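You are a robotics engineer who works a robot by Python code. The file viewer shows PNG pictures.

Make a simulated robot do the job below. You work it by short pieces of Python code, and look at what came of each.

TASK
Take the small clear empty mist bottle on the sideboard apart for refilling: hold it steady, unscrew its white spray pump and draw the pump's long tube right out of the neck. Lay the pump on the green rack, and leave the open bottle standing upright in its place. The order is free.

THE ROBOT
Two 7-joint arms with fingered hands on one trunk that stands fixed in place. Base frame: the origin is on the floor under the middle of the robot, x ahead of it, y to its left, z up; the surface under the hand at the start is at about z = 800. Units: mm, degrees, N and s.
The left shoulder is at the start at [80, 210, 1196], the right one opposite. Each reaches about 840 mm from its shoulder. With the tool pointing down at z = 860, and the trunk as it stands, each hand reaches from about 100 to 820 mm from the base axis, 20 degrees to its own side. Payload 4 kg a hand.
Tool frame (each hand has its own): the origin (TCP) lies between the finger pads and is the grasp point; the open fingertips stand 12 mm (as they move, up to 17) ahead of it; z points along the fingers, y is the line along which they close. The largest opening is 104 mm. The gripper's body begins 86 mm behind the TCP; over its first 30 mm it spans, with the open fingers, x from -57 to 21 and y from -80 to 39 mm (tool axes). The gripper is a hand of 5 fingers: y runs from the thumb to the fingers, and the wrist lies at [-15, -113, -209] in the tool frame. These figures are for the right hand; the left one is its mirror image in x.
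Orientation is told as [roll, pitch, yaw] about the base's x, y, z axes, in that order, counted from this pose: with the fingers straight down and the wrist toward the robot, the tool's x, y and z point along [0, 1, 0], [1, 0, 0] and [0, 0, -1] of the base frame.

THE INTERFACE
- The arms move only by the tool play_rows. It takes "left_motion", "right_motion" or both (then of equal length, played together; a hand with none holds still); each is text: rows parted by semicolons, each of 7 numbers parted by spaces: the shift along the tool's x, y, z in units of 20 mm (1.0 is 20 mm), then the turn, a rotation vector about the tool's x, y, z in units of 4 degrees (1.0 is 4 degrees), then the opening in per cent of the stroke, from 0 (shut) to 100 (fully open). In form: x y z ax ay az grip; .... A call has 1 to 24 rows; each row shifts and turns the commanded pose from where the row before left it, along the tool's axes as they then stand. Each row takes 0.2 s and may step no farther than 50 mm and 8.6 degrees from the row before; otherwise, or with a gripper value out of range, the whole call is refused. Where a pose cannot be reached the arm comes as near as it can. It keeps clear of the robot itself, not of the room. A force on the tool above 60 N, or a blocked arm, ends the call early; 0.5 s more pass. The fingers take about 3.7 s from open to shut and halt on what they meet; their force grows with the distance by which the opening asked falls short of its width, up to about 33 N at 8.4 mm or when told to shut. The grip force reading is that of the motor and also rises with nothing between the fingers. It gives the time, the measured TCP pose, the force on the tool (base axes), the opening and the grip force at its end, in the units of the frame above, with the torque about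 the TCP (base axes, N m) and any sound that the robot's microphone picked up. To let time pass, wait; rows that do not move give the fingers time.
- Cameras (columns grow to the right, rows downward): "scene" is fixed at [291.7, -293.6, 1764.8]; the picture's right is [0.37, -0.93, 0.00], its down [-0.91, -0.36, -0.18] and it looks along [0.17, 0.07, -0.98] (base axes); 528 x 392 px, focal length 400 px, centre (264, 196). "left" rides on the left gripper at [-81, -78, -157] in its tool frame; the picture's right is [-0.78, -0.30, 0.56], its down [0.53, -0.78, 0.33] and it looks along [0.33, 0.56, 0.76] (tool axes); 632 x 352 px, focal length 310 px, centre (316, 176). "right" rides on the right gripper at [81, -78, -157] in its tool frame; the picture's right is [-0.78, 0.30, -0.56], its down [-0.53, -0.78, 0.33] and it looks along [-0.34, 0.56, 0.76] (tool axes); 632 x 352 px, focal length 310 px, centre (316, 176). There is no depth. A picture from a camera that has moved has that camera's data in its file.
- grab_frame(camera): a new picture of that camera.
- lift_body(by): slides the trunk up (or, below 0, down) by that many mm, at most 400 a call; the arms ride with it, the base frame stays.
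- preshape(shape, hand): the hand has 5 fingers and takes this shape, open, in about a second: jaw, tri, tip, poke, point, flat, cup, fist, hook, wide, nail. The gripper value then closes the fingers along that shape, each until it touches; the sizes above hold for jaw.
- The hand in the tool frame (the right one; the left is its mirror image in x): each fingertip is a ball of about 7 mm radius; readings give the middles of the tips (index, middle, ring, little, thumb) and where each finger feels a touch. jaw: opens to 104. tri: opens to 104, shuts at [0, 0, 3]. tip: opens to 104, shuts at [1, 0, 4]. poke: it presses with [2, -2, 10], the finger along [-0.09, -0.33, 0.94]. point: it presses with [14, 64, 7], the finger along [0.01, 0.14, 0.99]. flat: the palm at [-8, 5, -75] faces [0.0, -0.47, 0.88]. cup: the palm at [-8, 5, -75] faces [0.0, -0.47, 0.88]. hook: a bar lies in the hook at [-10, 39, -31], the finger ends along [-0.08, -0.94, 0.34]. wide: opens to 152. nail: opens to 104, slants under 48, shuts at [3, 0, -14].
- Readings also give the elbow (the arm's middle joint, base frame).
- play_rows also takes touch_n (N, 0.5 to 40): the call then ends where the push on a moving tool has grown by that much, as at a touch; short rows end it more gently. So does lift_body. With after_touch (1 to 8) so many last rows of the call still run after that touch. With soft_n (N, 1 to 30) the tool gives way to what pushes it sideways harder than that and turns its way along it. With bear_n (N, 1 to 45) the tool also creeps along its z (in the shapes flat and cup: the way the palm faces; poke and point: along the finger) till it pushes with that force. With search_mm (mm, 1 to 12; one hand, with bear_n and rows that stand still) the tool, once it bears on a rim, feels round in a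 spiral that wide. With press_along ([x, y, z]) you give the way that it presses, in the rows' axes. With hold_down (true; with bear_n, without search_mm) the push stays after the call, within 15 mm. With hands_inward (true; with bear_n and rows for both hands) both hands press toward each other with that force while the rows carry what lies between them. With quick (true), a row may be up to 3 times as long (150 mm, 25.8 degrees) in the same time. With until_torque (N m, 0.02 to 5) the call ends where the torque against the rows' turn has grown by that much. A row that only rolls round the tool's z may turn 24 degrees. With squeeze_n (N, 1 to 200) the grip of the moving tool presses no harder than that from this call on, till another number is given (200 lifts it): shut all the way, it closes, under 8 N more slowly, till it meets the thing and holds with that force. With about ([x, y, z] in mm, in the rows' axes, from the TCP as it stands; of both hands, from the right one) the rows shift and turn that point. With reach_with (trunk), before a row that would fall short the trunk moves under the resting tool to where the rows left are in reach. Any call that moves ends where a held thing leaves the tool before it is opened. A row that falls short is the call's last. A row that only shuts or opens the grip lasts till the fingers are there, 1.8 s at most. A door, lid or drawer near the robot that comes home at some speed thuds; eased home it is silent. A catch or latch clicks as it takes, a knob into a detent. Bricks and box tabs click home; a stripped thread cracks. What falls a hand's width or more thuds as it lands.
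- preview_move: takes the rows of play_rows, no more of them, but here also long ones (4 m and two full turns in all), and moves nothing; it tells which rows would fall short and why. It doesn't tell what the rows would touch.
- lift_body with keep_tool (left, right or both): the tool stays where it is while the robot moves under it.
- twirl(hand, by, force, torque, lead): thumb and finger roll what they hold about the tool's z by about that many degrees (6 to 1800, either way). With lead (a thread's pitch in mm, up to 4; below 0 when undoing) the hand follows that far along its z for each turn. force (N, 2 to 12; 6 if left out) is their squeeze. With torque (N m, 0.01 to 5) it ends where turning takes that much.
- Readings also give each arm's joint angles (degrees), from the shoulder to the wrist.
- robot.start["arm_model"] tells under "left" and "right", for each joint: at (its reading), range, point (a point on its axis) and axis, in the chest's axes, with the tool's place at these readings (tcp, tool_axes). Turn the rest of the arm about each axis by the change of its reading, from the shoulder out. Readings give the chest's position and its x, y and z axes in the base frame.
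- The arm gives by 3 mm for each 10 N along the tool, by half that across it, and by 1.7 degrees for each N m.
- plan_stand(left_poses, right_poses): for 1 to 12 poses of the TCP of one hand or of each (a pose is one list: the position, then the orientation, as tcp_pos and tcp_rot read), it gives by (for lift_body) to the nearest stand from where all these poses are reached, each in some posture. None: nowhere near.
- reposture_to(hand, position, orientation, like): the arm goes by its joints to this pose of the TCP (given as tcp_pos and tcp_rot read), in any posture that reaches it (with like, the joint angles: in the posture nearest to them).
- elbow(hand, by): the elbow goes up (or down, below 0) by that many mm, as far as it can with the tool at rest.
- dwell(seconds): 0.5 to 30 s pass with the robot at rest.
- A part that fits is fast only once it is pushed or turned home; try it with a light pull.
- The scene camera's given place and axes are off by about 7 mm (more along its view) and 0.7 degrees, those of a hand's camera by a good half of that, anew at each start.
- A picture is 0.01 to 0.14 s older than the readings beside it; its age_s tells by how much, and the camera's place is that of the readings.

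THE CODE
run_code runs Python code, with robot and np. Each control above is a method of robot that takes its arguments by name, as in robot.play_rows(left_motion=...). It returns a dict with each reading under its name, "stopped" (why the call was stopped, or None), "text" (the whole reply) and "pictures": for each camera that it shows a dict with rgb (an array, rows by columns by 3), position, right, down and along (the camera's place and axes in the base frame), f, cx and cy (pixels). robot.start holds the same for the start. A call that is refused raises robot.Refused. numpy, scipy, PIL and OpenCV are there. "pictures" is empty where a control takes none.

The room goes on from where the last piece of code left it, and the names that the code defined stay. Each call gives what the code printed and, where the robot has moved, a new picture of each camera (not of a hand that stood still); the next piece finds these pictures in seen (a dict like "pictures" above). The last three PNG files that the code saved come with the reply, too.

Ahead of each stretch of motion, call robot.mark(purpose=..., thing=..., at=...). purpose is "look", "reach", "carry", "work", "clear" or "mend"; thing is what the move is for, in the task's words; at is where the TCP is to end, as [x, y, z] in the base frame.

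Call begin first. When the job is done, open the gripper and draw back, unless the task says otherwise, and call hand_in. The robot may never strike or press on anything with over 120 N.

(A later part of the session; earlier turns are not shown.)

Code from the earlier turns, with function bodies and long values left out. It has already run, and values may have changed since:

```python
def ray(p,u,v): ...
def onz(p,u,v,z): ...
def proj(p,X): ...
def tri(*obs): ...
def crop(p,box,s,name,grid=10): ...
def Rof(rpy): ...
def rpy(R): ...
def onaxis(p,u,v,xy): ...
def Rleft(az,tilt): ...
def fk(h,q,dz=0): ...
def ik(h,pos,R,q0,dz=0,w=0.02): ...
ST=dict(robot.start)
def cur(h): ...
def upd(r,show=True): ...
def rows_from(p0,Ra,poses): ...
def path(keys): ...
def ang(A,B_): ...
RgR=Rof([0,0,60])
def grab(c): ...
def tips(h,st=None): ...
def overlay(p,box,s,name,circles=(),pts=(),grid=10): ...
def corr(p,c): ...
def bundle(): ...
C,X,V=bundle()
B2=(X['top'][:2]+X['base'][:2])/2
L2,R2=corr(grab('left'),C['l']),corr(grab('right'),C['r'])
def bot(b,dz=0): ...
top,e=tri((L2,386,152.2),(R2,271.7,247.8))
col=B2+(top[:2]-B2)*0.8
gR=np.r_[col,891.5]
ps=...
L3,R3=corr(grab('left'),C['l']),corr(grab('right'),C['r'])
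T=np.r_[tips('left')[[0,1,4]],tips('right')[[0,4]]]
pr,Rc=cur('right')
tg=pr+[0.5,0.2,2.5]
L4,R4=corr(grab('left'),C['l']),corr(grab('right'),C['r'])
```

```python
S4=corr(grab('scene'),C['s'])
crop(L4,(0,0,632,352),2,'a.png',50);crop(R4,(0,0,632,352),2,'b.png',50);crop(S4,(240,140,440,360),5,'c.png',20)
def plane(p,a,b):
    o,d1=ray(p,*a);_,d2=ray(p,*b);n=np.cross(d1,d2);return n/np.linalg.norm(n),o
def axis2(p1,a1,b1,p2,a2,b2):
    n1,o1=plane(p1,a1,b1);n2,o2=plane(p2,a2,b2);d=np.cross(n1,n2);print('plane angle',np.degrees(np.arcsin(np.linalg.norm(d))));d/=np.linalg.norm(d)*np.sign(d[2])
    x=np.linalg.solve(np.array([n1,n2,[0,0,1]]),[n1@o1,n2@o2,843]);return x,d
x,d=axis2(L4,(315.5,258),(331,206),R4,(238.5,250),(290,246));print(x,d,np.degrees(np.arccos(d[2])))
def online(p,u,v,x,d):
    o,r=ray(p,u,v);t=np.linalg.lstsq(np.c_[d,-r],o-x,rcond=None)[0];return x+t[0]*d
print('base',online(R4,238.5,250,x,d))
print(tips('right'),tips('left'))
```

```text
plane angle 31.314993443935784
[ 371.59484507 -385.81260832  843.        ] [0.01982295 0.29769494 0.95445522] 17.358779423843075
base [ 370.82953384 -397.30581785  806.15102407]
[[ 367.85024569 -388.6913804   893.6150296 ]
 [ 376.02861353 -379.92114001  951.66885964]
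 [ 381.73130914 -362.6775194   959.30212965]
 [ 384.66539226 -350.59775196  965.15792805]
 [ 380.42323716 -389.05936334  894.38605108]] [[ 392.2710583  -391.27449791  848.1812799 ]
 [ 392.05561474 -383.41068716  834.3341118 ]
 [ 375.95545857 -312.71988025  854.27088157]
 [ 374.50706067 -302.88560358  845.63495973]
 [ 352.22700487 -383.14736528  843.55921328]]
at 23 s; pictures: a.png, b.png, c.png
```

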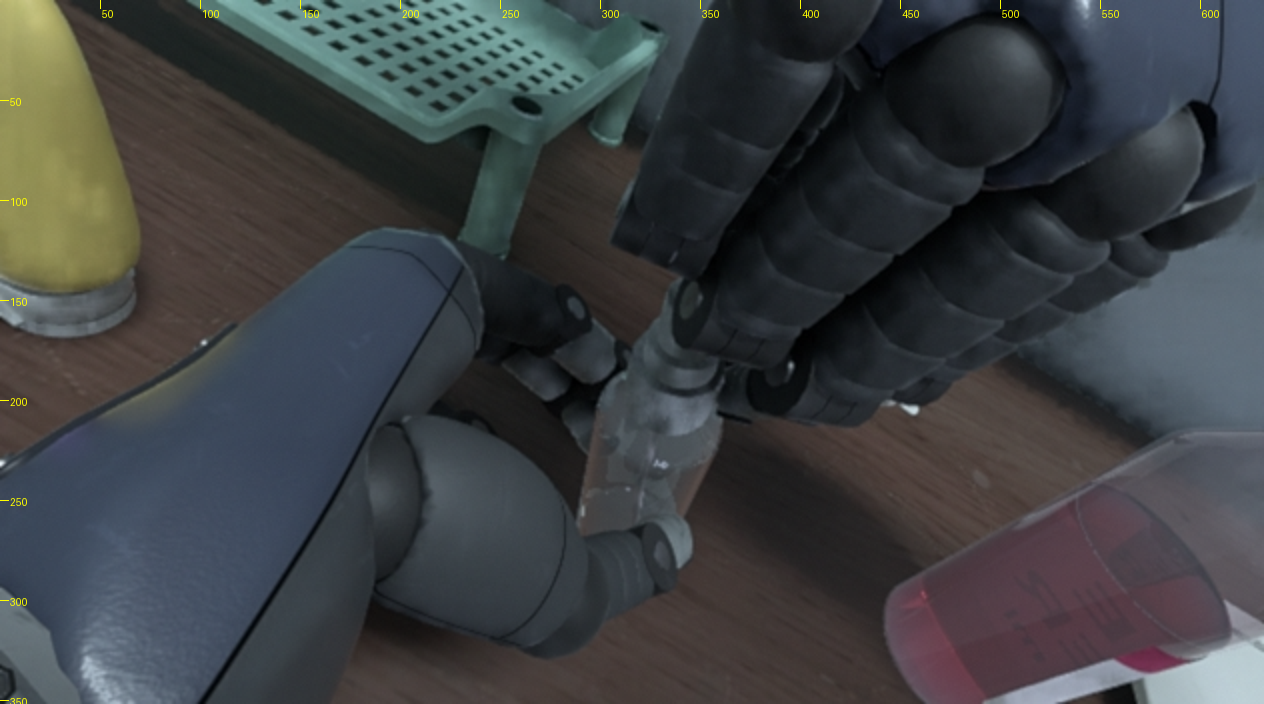

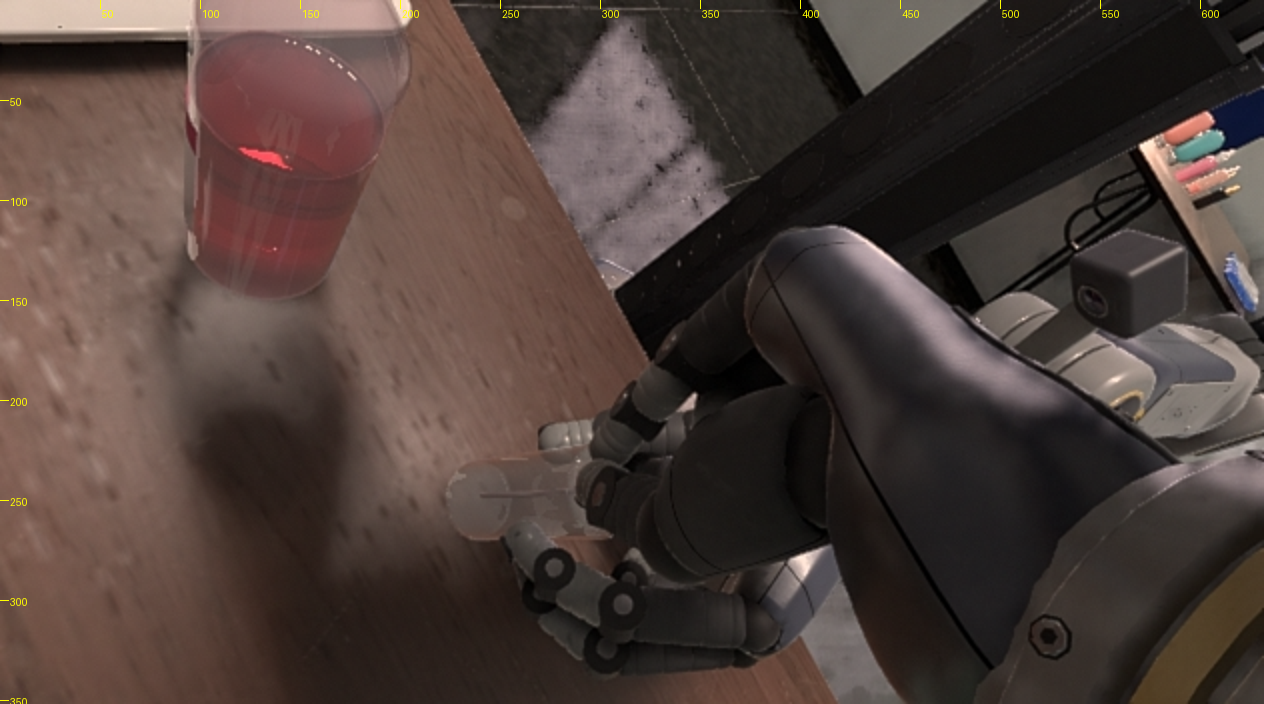

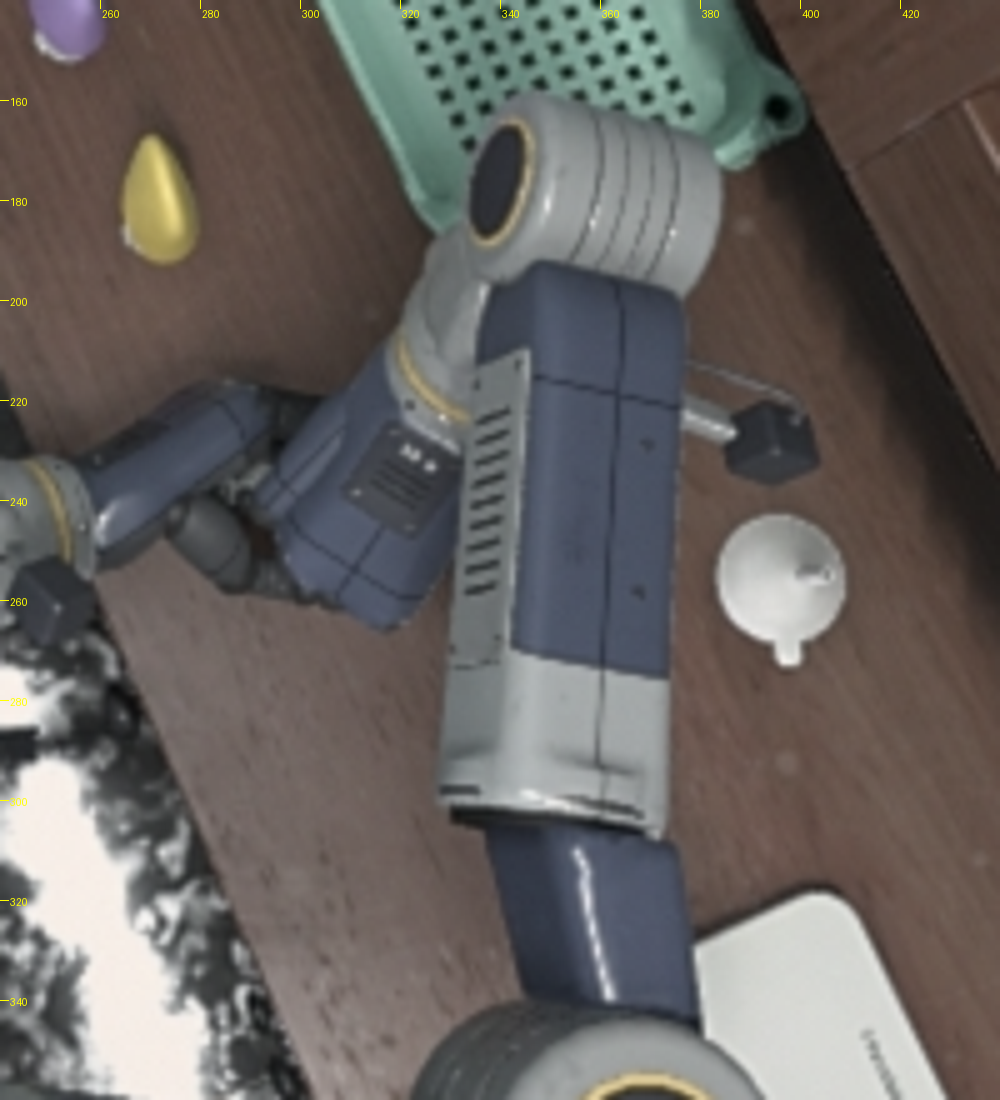

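```python
pr,Rc=cur('right')
hov=np.array([372,-388,960.])
robot.mark(purpose='mend',thing='white spray pump',at=hov.tolist())
ps=[(pr+[0,-3,10],Rc,10),(pr+[0,-4,38],Rc,16),(hov,Rof([0,0,161]),22)]+[(hov,Rof([0,0,y]),g) for y,g in zip(np.linspace(161,45,7)[1:],(28,34,40,46,52,58))]
m=rows_from(pr,Rc,ps)
r=upd(robot.play_rows(right_motion=m),False);print(r['stopped'])
r=upd(robot.preshape(shape='tri',hand='right'))
L5,R5=corr(grab('left'),C['l']),corr(grab('right'),C['r'])
crop(L5,(250,120,430,310),6,'a.png');crop(R5,(170,160,350,310),6,'b.png')
```

```text
None
time: 26.1
left_tcp_pos: [372.1, -384.3, 843.4]
left_tcp_rot: [-60.1, -0.1, -5.0]
left_contact_force: [1.0, 1.0, 2.4]
left_ft_torque: [0.04, 0.0, -0.03]
left_gripper_width: 23.3
left_gripper_force: 22.1
left_shape: tri
left_fingertips: [[-7.8, 19.3, 4.2], [8.8, 19.7, 2.4], [25.1, -3.8, -65.5], [37.4, -6.1, -69.6], [-1.5, -21.3, 2.5]]
left_touch: [[-7.9, 14.6, 3.5], [9.0, 14.4, 5.2], -, -, [-0.8, -15.4, 3.4]]
left_joint angles: [-54.2, 32.1, -17.5, 56.0, -24.4, -24.8, 107.9]
left_elbow: [169.8, 97.2, 930.5]
right_tcp_pos: [371.7, -387.3, 960.2]
right_tcp_rot: [0.1, 0.1, 44.8]
right_contact_force: [0.3, -0.2, 0.3]
right_ft_torque: [-0.01, 0.0, 0.0]
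right_gripper_width: 100.1
right_gripper_force: 0.1
right_shape: tri
right_fingertips: [[6.5, 57.4, 3.4], [-8.2, 51.8, 4.5], [-24.8, -7.1, -54.7], [-35.9, -7.7, -62.1], [-0.8, -59.1, 2.6]]
right_joint angles: [98.7, 102.9, -106.3, 102.1, 133.8, -49.0, -62.5]
right_elbow: [17.7, -494.8, 1266.8]
trunk travel left (down, up): [-571.0, 269.0]
chest position: [1.5, -2.1, 1195.6]
chest axes: [[1.0, 0.0, -0.0013], [0.0, 1.0, 0.002], [0.0013, -0.002, 1.0]]
at 26 s; pictures: scene, right, a.png, b.png
```

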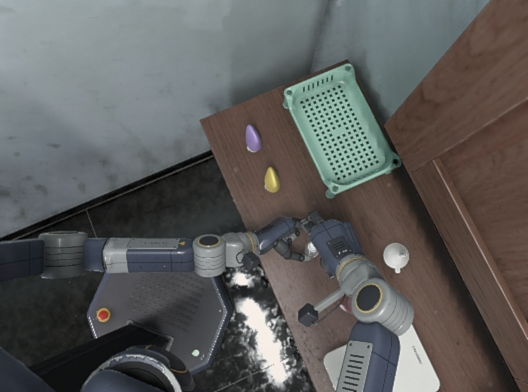

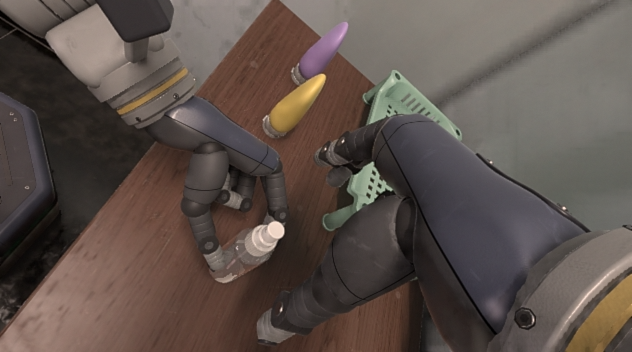

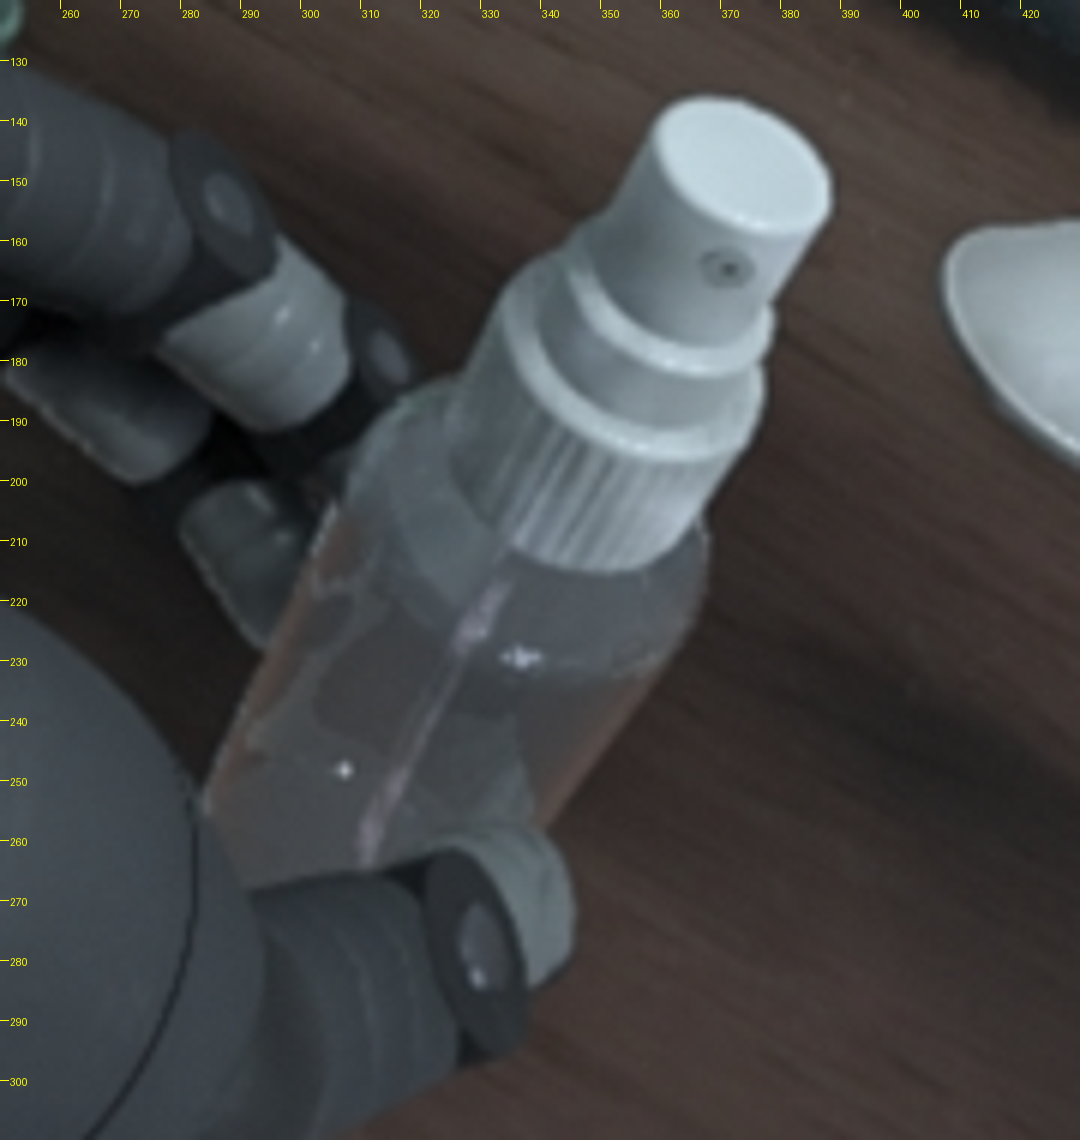

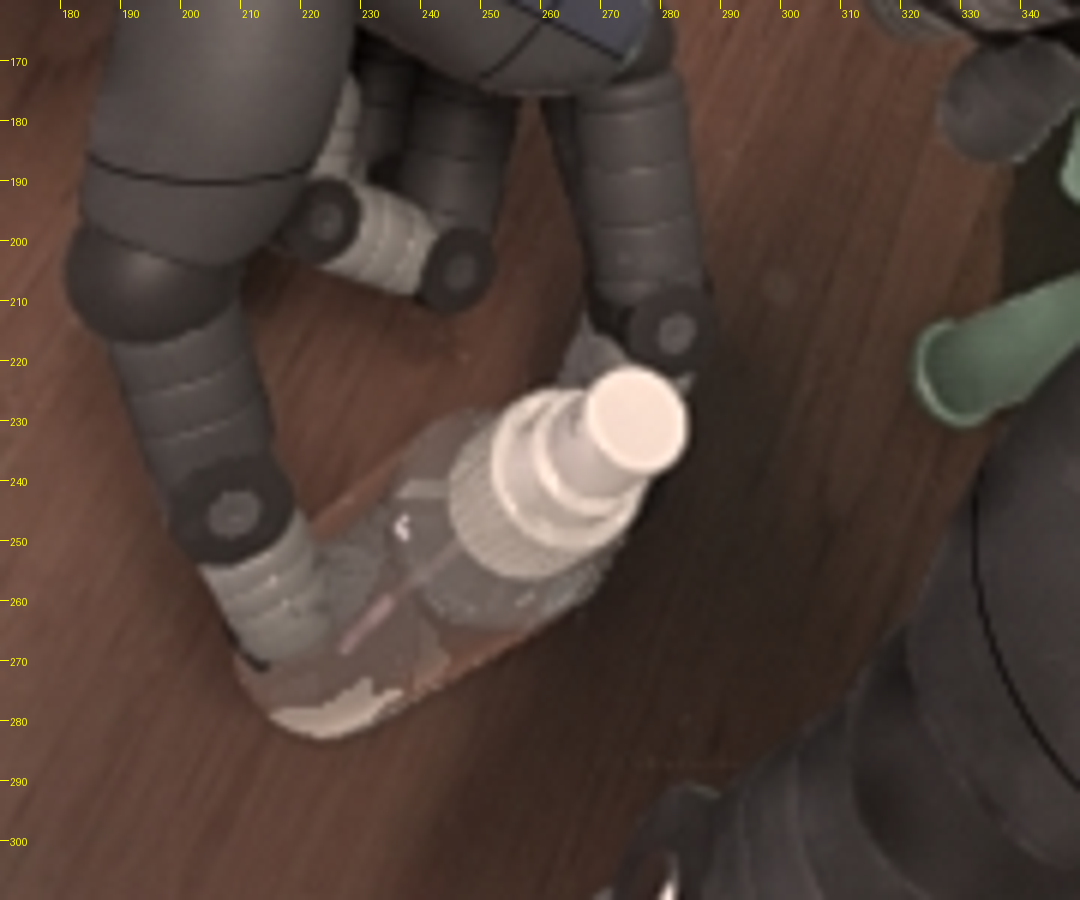

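```python
top,e=tri((L5,373.7,147.5),(R5,276,229.7));print(top,e)
tb,e=tri((L5,310.7,265),(R5,226.7,268.7));print(tb,e)
ct,e=tri((L5,250+632/6,120+355/6),(R5,170+567/6,160+472/6));print(ct,e)
x,d=axis2(L5,(373.7,147.5),(311.5,257),R5,(276,229.7),(225.5,266));print(x,d,np.degrees(np.arccos(d[2])))
d2=top-np.array([371.8,-386,843]);d2/=np.linalg.norm(d2);print(d2,np.degrees(np.arccos(d2[2])))
print(onz(R5,225.5,266,801.5))
```

```text
[ 374.3 -378.7  917.7] [0.0, 0.0]
[ 369.9 -394.9  805.3] [1.0, 1.0]
[ 374.  -381.5  896.1] [0.1, 0.1]
plane angle 64.8901400609578
[ 371.30404608 -387.64915695  843.        ] [0.03960835 0.11939672 0.99205625] 7.226671924964372
[0.03329007 0.097207   0.99470728] 5.897512761021057
[ 371.8870172  -392.03984044  801.5       ]
at 26 s; pictures: none, as the robot has not moved
```

```python
pl,Rl=cur('left')
robot.mark(purpose='mend',thing='small clear mist bottle',at=pl.round(0).tolist())
ps=[(pl,Rleft(-95,33),0),(pl,Rleft(-95,35.5),0),(pl,Rleft(-95,35.5),28),(pl,Rleft(-95,35.5),38)]
r=upd(robot.play_rows(left_motion=rows_from(pl,Rl,ps)))
L6,R6=corr(grab('left'),C['l']),corr(grab('right'),C['r'])
overlay(L6,(250,120,430,310),6,'a.png',bot(B2));overlay(R6,(170,160,350,310),6,'b.png',bot(B2))
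```

```text
time: 28.0
left_tcp_pos: [372.2, -383.1, 841.6]
left_tcp_rot: [-54.5, 0.1, -5.1]
left_contact_force: [0.2, 0.5, -0.1]
left_mean force: [0.26, -0.02, 0.31]
left_ft_torque: [0.0, 0.02, 0.01]
left_gripper_width: 39.3
left_gripper_force: 0.1
left_shape: tri
left_fingertips: [[-9.1, 27.0, 4.3], [8.7, 25.8, 4.4], [25.2, -7.0, -58.2], [37.1, -8.0, -63.3], [0.5, -28.1, 3.0]]
left_joint angles: [-53.9, 33.9, -19.4, 57.1, -20.1, -31.9, 102.1]
left_elbow: [174.7, 91.3, 936.7]
right_tcp_pos: [371.9, -387.4, 960.1]
right_tcp_rot: [0.1, 0.1, 44.8]
right_contact_force: [0.1, -0.3, 0.3]
right_mean force: [0.13, -0.03, 0.08]
right_ft_torque: [0.02, 0.02, -0.03]
right_gripper_width: 98.6
right_gripper_force: 0.0
right_shape: tri
right_fingertips: [[8.9, 57.7, 3.0], [-8.8, 58.3, 4.0], [-24.8, -7.1, -54.7], [-35.9, -7.7, -62.1], [-0.2, -60.3, 1.8]]
right_joint angles: [98.7, 102.9, -106.2, 102.1, 133.8, -49.0, -62.5]
right_elbow: [17.7, -494.8, 1266.8]
left joints allow a turn about the tool's z of: [100.0, -100.0]
trunk travel left (down, up): [-571.0, 269.0]
chest position: [1.7, -2.3, 1195.5]
chest axes: [[1.0, 0.0, -0.0015], [0.0, 1.0, 0.0022], [0.0015, -0.0022, 1.0]]
at 28 s; pictures: scene, left, a.png, b.png
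```

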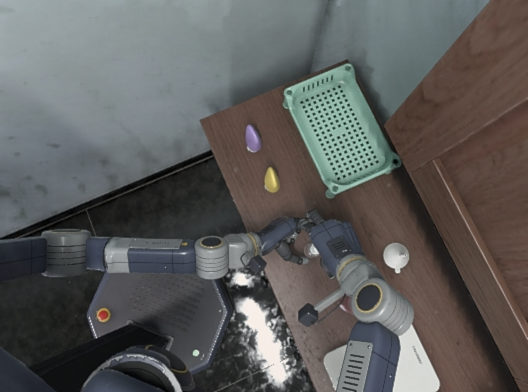

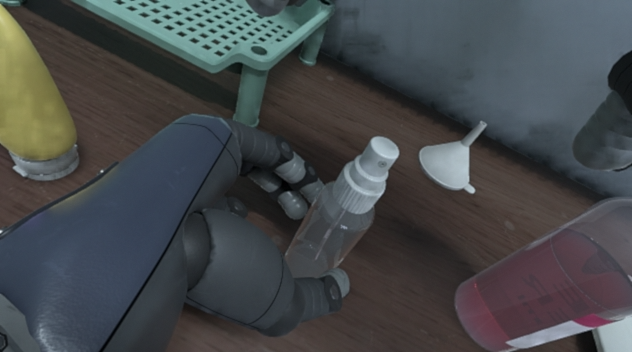

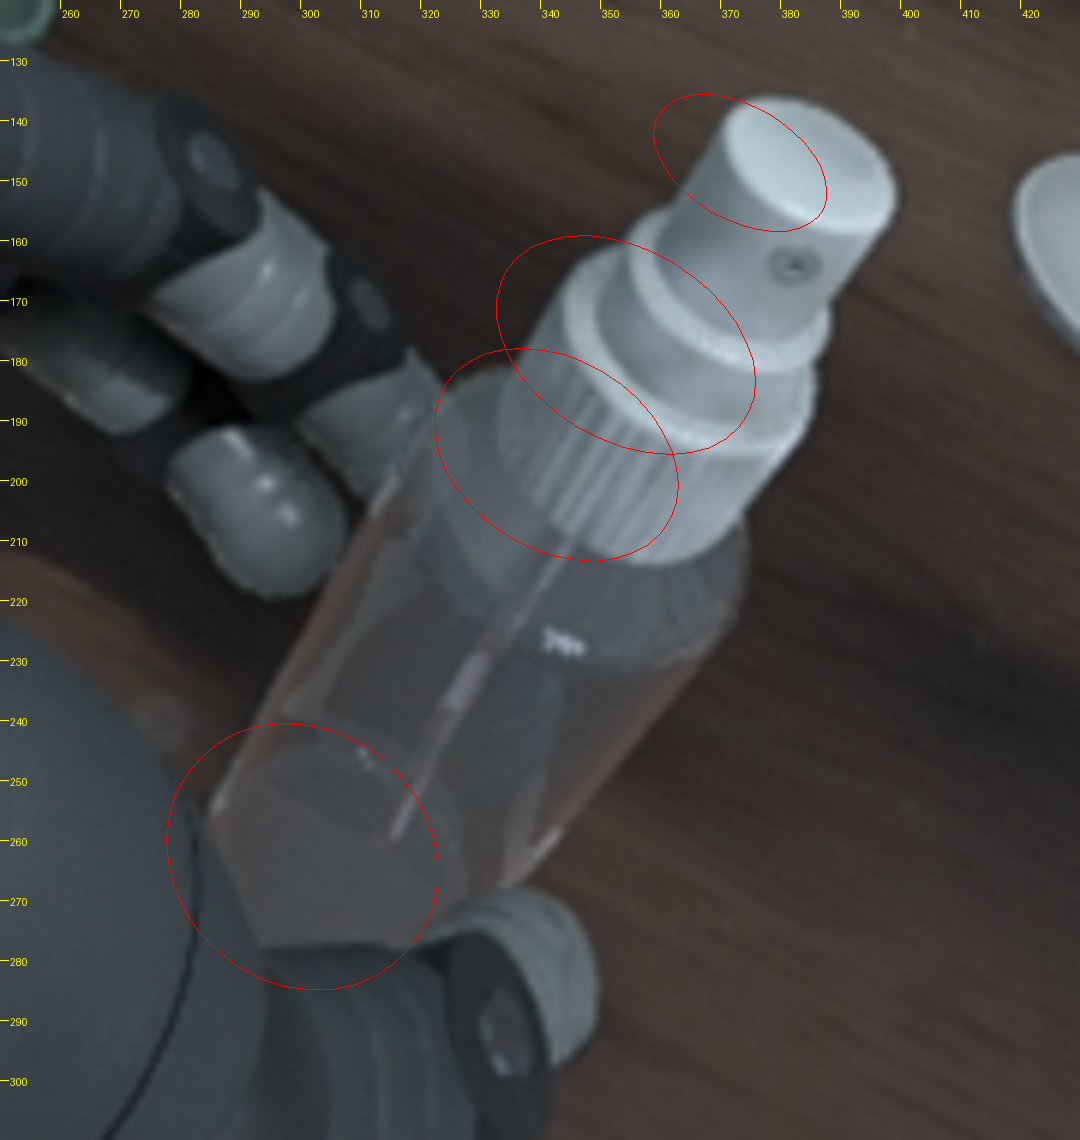

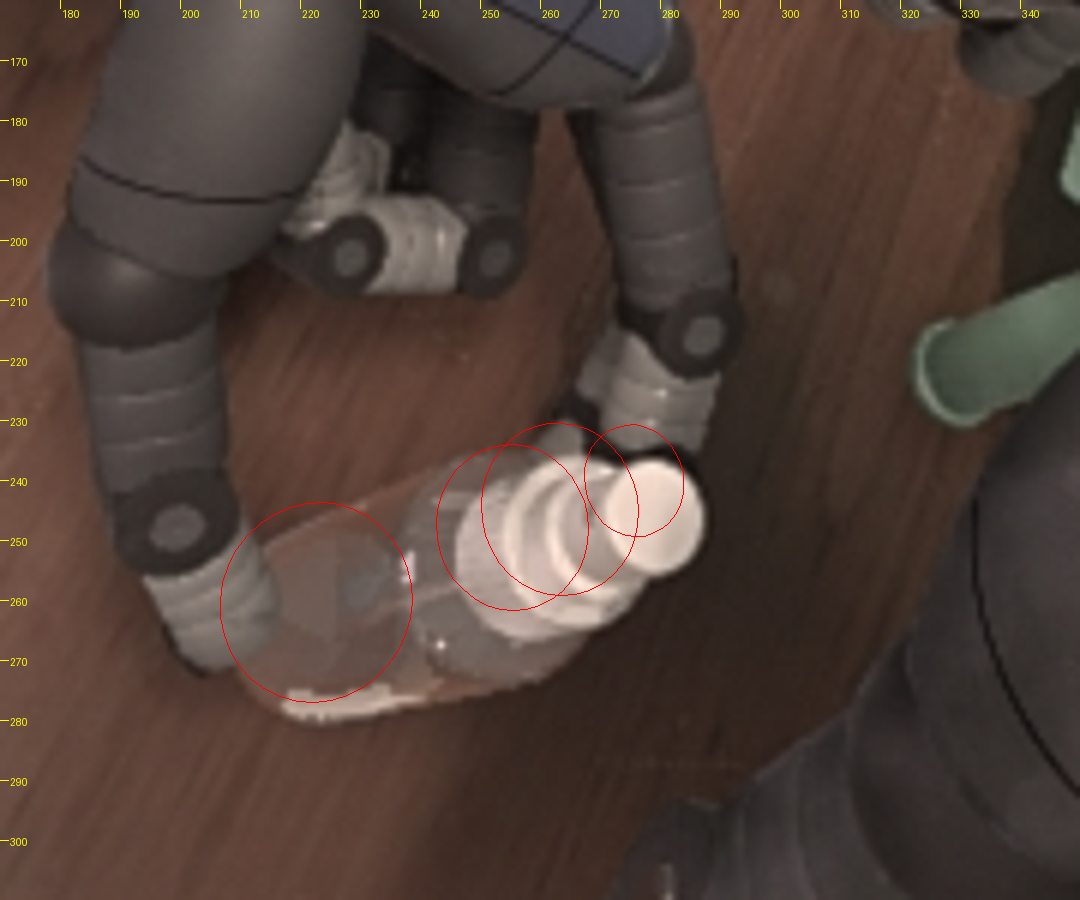

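```python
top,e=tri((L6,385,147.5),(R6,279.2,246.3));print(top,e)
B3=top[:2].copy()
RgL=Rleft(-95,24);gL=np.r_[B3+[0.2,2.2],843.5]
pl,Rl=cur('left')
robot.mark(purpose='mend',thing='small clear mist bottle',at=gL.round(0).tolist())
upd(robot.play_rows(left_motion=rows_from(pl,Rl,[((pl+gL)/2,Rleft(-95,30),38),(gL,RgL,38),(gL,RgL,38),(gL,RgL,0)]),squeeze_n=32),False)
print(ST['left_tcp_pos'],ST['left_contact_force'],ST['left_gripper_force'],ST['stopped'])
pl,Rl=cur('left')
robot.mark(purpose='work',thing='small clear mist bottle',at=gL.round(0).tolist())
r=upd(robot.play_rows(left_motion='; '.join(['0 0 0 0 0 0 0']*4),bear_n=8,press_along=(Rl.T@[0,0,-1]).round(4).tolist(),hold_down=True))
L7,R7=corr(grab('left'),C['l']),corr(grab('right'),C['r'])
overlay(L7,(250,120,430,310),6,'a.png',bot(B3));overlay(R7,(170,160,350,310),6,'b.png',bot(B3))
```

```text
[ 371.6 -391.1  917.3] [0.9, 0.9]
[372.8, -390.5, 844.7] [-0.3, -0.8, 0.4] 22.2 None
time: 31.5
left_tcp_pos: [372.9, -390.6, 843.4]
left_tcp_rot: [-66.4, -0.4, -5.1]
left_contact_force: [1.0, -3.0, 7.3]
left_mean force: [0.46, -1.09, 5.1]
left_still pressing with: 8
left_ft_torque: [0.02, -0.07, 0.01]
left_gripper_width: 21.8
left_gripper_force: 32.0
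left_shape: tri
left_fingertips: [[-10.2, 16.7, 4.3], [10.0, 18.6, 3.0], [25.2, -4.6, -65.6], [37.0, -5.9, -70.6], [-0.8, -18.5, 2.6]]
left_touch: [[-9.4, 13.8, -1.4], [9.8, 14.8, 2.0], -, -, [0.0, -15.8, -0.5]]
left_joint angles: [-57.8, 31.4, -11.1, 52.4, -35.8, -15.8, 118.9]
left_elbow: [161.0, 94.2, 931.0]
right_tcp_pos: [372.5, -386.2, 960.4]
right_tcp_rot: [0.0, 0.1, 44.8]
right_contact_force: [0.7, -1.3, 0.9]
right_mean force: [0.02, 0.07, 0.41]
right_ft_torque: [-0.01, -0.03, 0.04]
right_gripper_width: 98.6
right_gripper_force: 0.0
right_shape: tri
right_fingertips: [[8.9, 57.7, 3.0], [-8.8, 58.3, 4.0], [-24.8, -7.1, -54.7], [-35.9, -7.7, -62.1], [-0.2, -60.3, 1.8]]
right_joint angles: [98.7, 102.9, -106.3, 102.1, 133.8, -49.0, -62.5]
right_elbow: [17.7, -494.8, 1266.8]
left joints allow a turn about the tool's z of: [10.0, -120.0]
trunk travel left (down, up): [-571.0, 269.0]
chest position: [1.1, -1.9, 1195.6]
chest axes: [[1.0, 0.0, -0.001], [0.0, 1.0, 0.0018], [0.001, -0.0018, 1.0]]
at 32 s; pictures: scene, left, a.png, b.png
```

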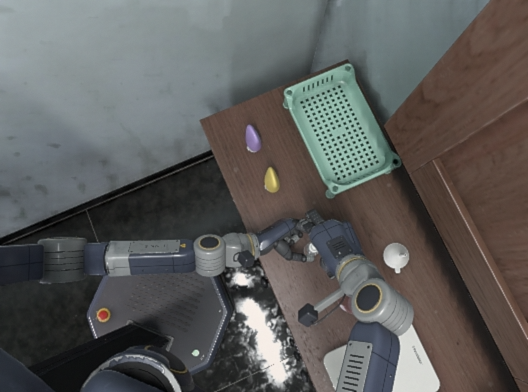

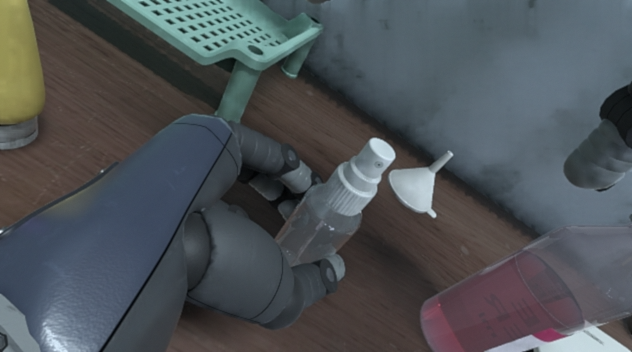

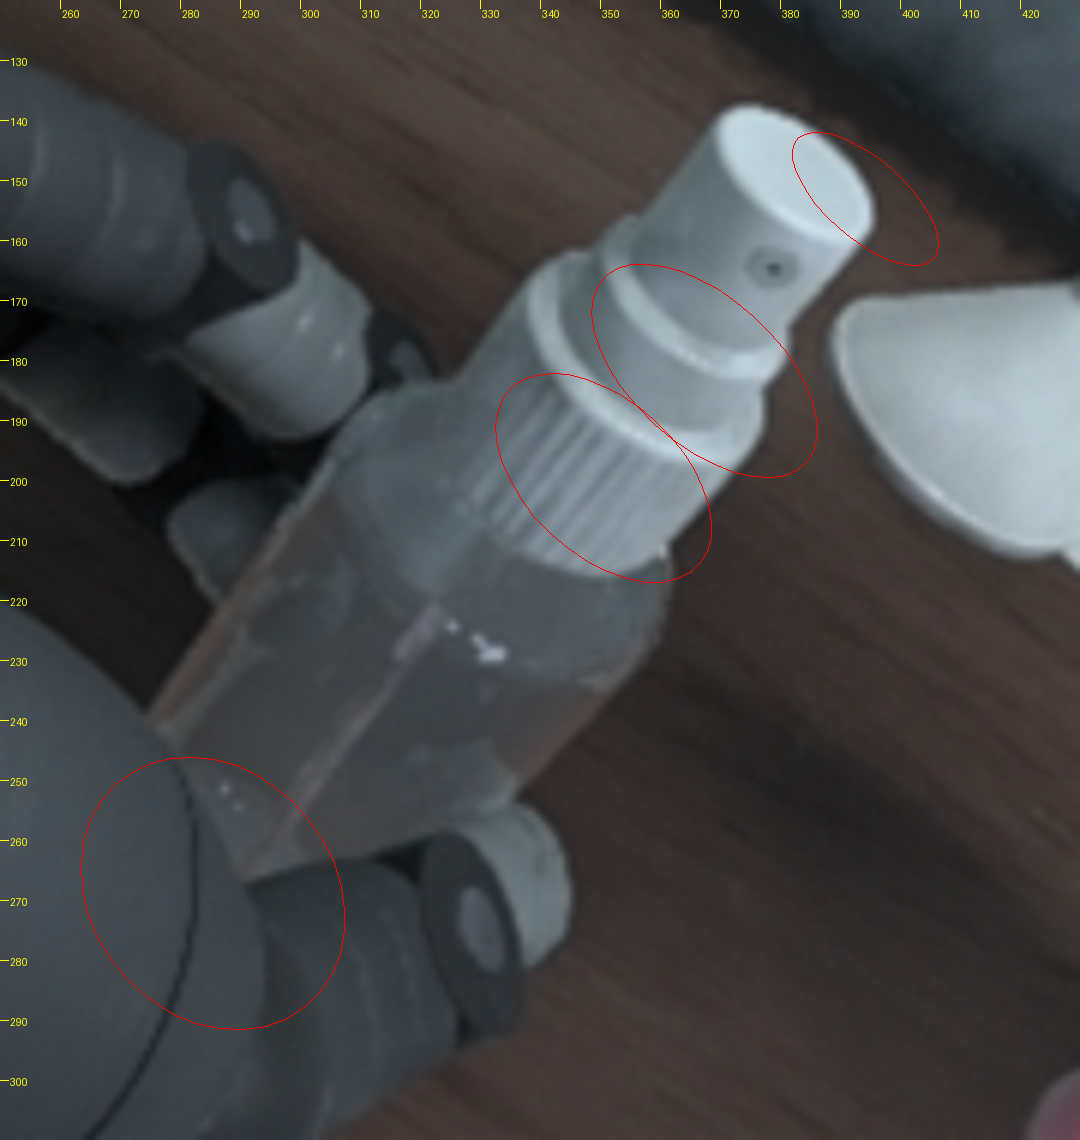

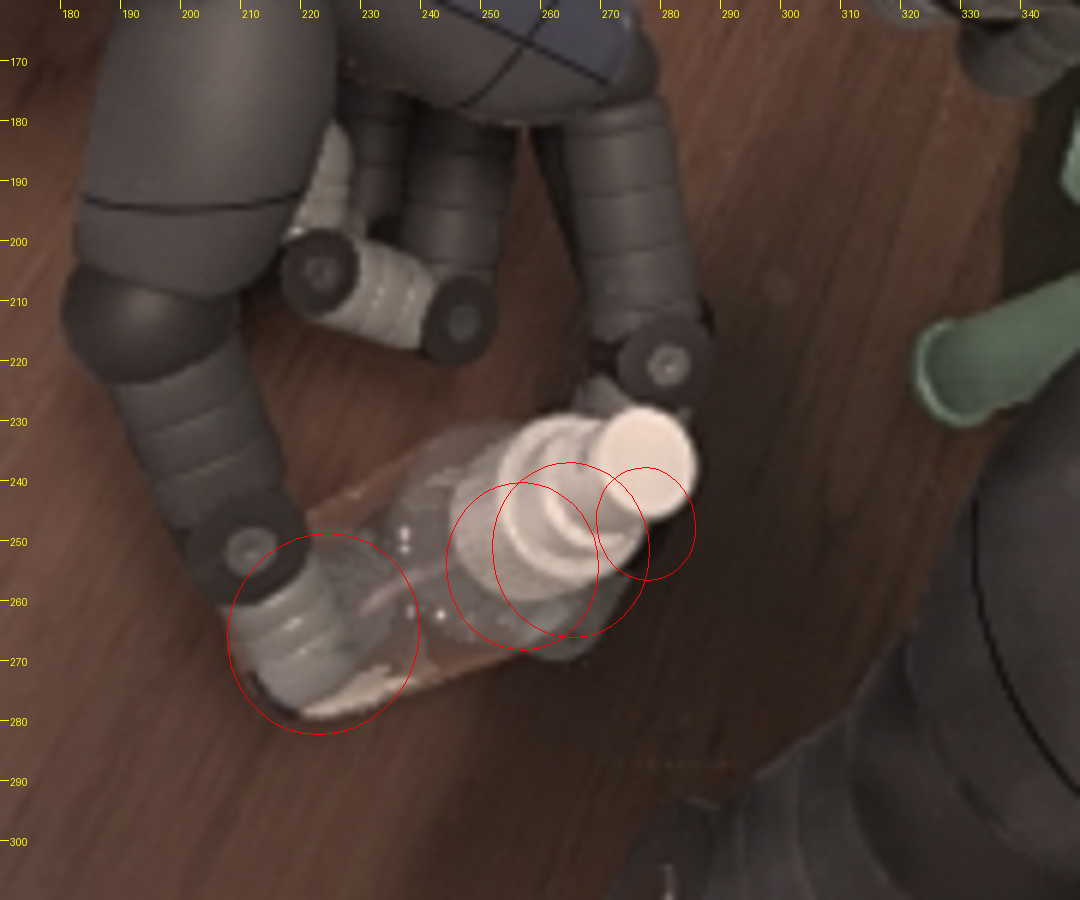

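```python
top,e=tri((L7,382.5,148.7),(R7,277.5,237.2));print(top,e)
ct,e=tri((L7,250+645/6,120+358/6),(R7,170+573/6,160+499/6));print(ct,e)
col=ct[:2]+(ct[:2]-top[:2])*0.35
gR=np.r_[col,892.3];print(gR)
pr,Rc=cur('right');RgR=Rof([0,0,40])
robot.mark(purpose='reach',thing='white spray pump',at=gR.round(0).tolist())
ps=path([(0,pr,Rc,93),(8,gR+[0,0,32],RgR,46),(13,gR,RgR,36)])
r=upd(robot.play_rows(right_motion=rows_from(pr,Rc,ps)))
def look(b=None,dz=0):
    Lx,Rx=corr(grab('left'),C['l']),corr(grab('right'),C['r'])
    T=tips('right')[[0,1,4]]
    overlay(Lx,(250,80,470,300),4,'a.png',bot(b,dz)[1:] if b is not None else (),T if b is not None else (),20)
    overlay(Rx,(200,150,380,310),5,'b.png',bot(b,dz)[1:] if b is not None else (),T if b is not None else ())
    return Lx,Rx
L8,R8=look(cur('right')[0][:2])
```

```text
[ 373.7 -384.2  916.7] [0.2, 0.2]
[ 373.4 -385.2  895.4] [0.5, 0.5]
[ 373.295 -385.55   892.3  ]
time: 34.6
left_tcp_pos: [373.0, -390.2, 843.4]
left_tcp_rot: [-66.4, -0.3, -5.2]
left_contact_force: [0.5, -1.7, 7.7]
left_still pressing with: 8
left_ft_torque: [0.06, -0.04, 0.03]
left_gripper_width: 21.5
left_gripper_force: 31.6
left_shape: tri
left_fingertips: [[-10.2, 16.7, 4.3], [9.3, 18.8, 3.2], [25.2, -3.5, -64.8], [37.0, -5.9, -70.6], [-0.8, -18.5, 2.6]]
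left_touch: [[-8.5, 14.3, -1.1], [8.5, 15.3, 2.0], -, -, [-0.2, -14.9, -0.1]]
left_joint angles: [-57.7, 31.3, -11.1, 52.4, -35.7, -15.8, 118.8]
left_elbow: [161.0, 94.2, 931.0]
right_tcp_pos: [370.9, -386.9, 892.1]
right_tcp_rot: [0.0, 0.0, 40.1]
right_contact_force: [0.1, 0.9, -0.1]
right_ft_torque: [-0.04, 0.0, 0.01]
right_gripper_width: 37.1
right_gripper_force: 0.1
right_shape: tri
right_fingertips: [[7.6, 24.9, 3.5], [-9.3, 25.8, 3.7], [-24.8, -7.1, -54.7], [-36.4, -8.3, -62.1], [-0.2, -27.0, 3.2]]
right_joint angles: [96.8, 96.1, -116.1, 101.4, 127.5, -38.0, -61.4]
right_elbow: [28.3, -500.9, 1237.0]
right joints allow a turn about the tool's z of: [10.0, -150.0]
trunk travel left (down, up): [-571.0, 269.0]
chest position: [1.0, -1.9, 1196.1]
chest axes: [[1.0, 0.0, -0.0009], [0.0, 1.0, 0.0018], [0.0009, -0.0018, 1.0]]
at 35 s; pictures: scene, right, a.png, b.png
```

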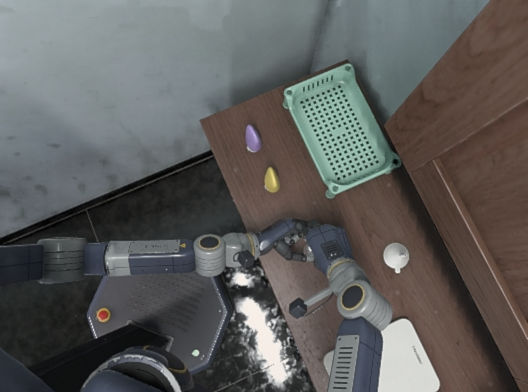

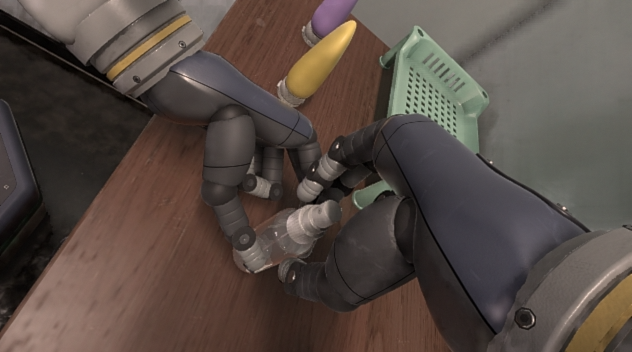

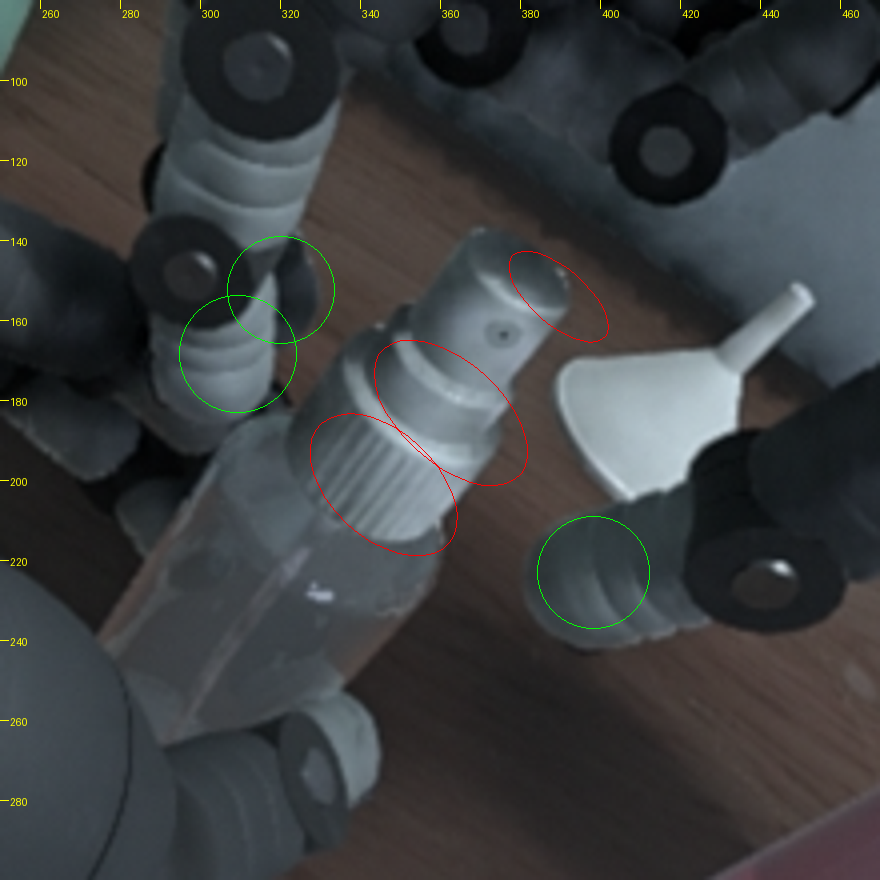

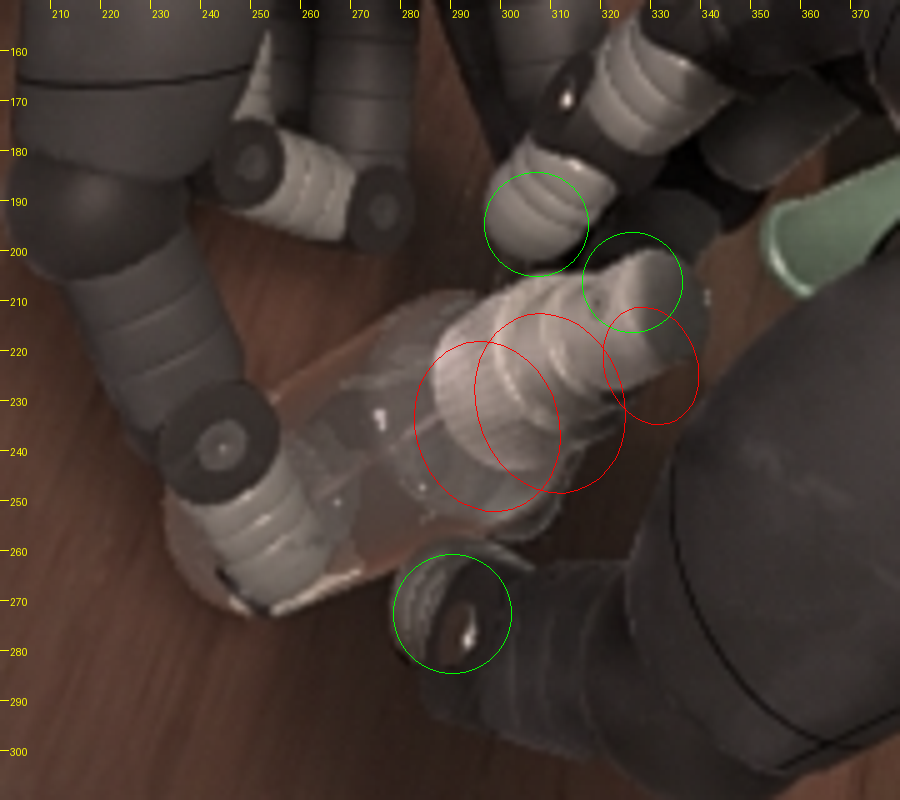

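```python
top,e=tri((L8,379.5,147),(R8,333,211.8));print(top,e)
pr,Rc=cur('right');tg=pr+[3.2,2.5,0]
def brief():
    print([l for l in ST['text'].split('\n') if any(k in l for k in('time','tcp','contact','torque','gripper','touch','stop','sound','press','short'))])
robot.mark(purpose='work',thing='white spray pump',at=tg.round(0).tolist())
upd(robot.play_rows(right_motion=rows_from(pr,Rc,[(tg,Rc,31),(tg,Rc,0),(tg,Rc,0)]),squeeze_n=24),False);brief()
if ST['stopped'] is None and ST['right_gripper_width']>8:
    r=upd(robot.play_rows(right_motion='; '.join(['0 0 -0.0025 0 0 -1.5 0']*6),until_torque=0.8))
L9,R9=look()
```

```text
[ 374.6 -381.8  917.4] [0.6, 0.6]
['time: 36.9', 'left_tcp_pos: [371.4, -392.0, 847.0]', 'left_tcp_rot: [-66.3, -0.6, -5.3]', 'left_contact_force: [0.7, -2.0, 8.7]', 'left_still pressing with: 8', 'left_ft_torque: [0.08, -0.06, -0.02]', 'left_gripper_width: 22.5', 'left_gripper_force: 31.8', 'left_touch: [[-4.5, 13.7, 0.5], [10.0, 15.1, 2.1], -, -, [0.5, -15.2, -0.9]]', 'right_tcp_pos: [375.0, -384.1, 890.9]', 'right_tcp_rot: [0.0, 0.0, 40.1]', 'right_contact_force: [-0.9, 1.1, -0.1]', 'right_ft_torque: [0.0, 0.0, 0.03]', 'right_gripper_width: 14.2', 'right_gripper_force: 17.2', 'right_touch: [[6.9, 9.9, 3.8], [-5.8, 6.8, 3.4], -, -, [0.3, -10.9, 3.2]]']
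time: 38.5
left_tcp_pos: [370.9, -390.0, 845.7]
left_tcp_rot: [-66.4, -0.4, -5.0]
left_contact_force: [-2.0, -1.4, 9.0]
left_still pressing with: 8
left_ft_torque: [0.04, -0.05, 0.18]
left_gripper_width: 22.6
left_gripper_force: 32.0
left_shape: tri
left_fingertips: [[-7.1, 15.1, 2.0], [9.5, 18.3, 3.0], [25.2, -3.5, -64.8], [37.0, -5.9, -70.6], [0.9, -18.7, 2.6]]
left_touch: [[-6.0, 13.1, 0.7], [9.8, 14.6, 2.6], -, -, [1.4, -16.2, -1.3]]
left_joint angles: [-58.3, 31.3, -10.4, 52.5, -36.9, -16.0, 119.7]
left_elbow: [154.5, 93.9, 929.9]
right_tcp_pos: [375.4, -384.4, 890.8]
right_tcp_rot: [-0.2, 0.0, 75.9]
right_contact_force: [0.9, 0.2, 0.2]
right_ft_torque: [0.04, -0.04, -0.2]
right_gripper_width: 11.9
right_gripper_force: 23.5
right_shape: tri
right_fingertips: [[9.8, 15.7, 5.0], [-10.3, 6.7, 1.6], [-24.7, -4.3, -65.9], [-37.1, -5.2, -71.0], [5.6, -15.3, 2.5]]
right_touch: [[7.6, 11.7, 2.8], [-6.0, 4.9, 5.4], -, -, [4.3, -9.4, 2.3]]
right_joint angles: [87.1, 89.3, -108.9, 86.0, 130.1, -67.0, -91.7]
right_elbow: [77.5, -511.5, 1198.6]
right joints allow a turn about the tool's z of: [50.0, -120.0]
trunk travel left (down, up): [-571.0, 269.0]
chest position: [2.3, -1.9, 1198.0]
chest axes: [[1.0, 0.0, -0.0013], [0.0, 1.0, 0.0017], [0.0013, -0.0017, 1.0]]
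at 39 s; pictures: scene, right, a.png, b.png
```

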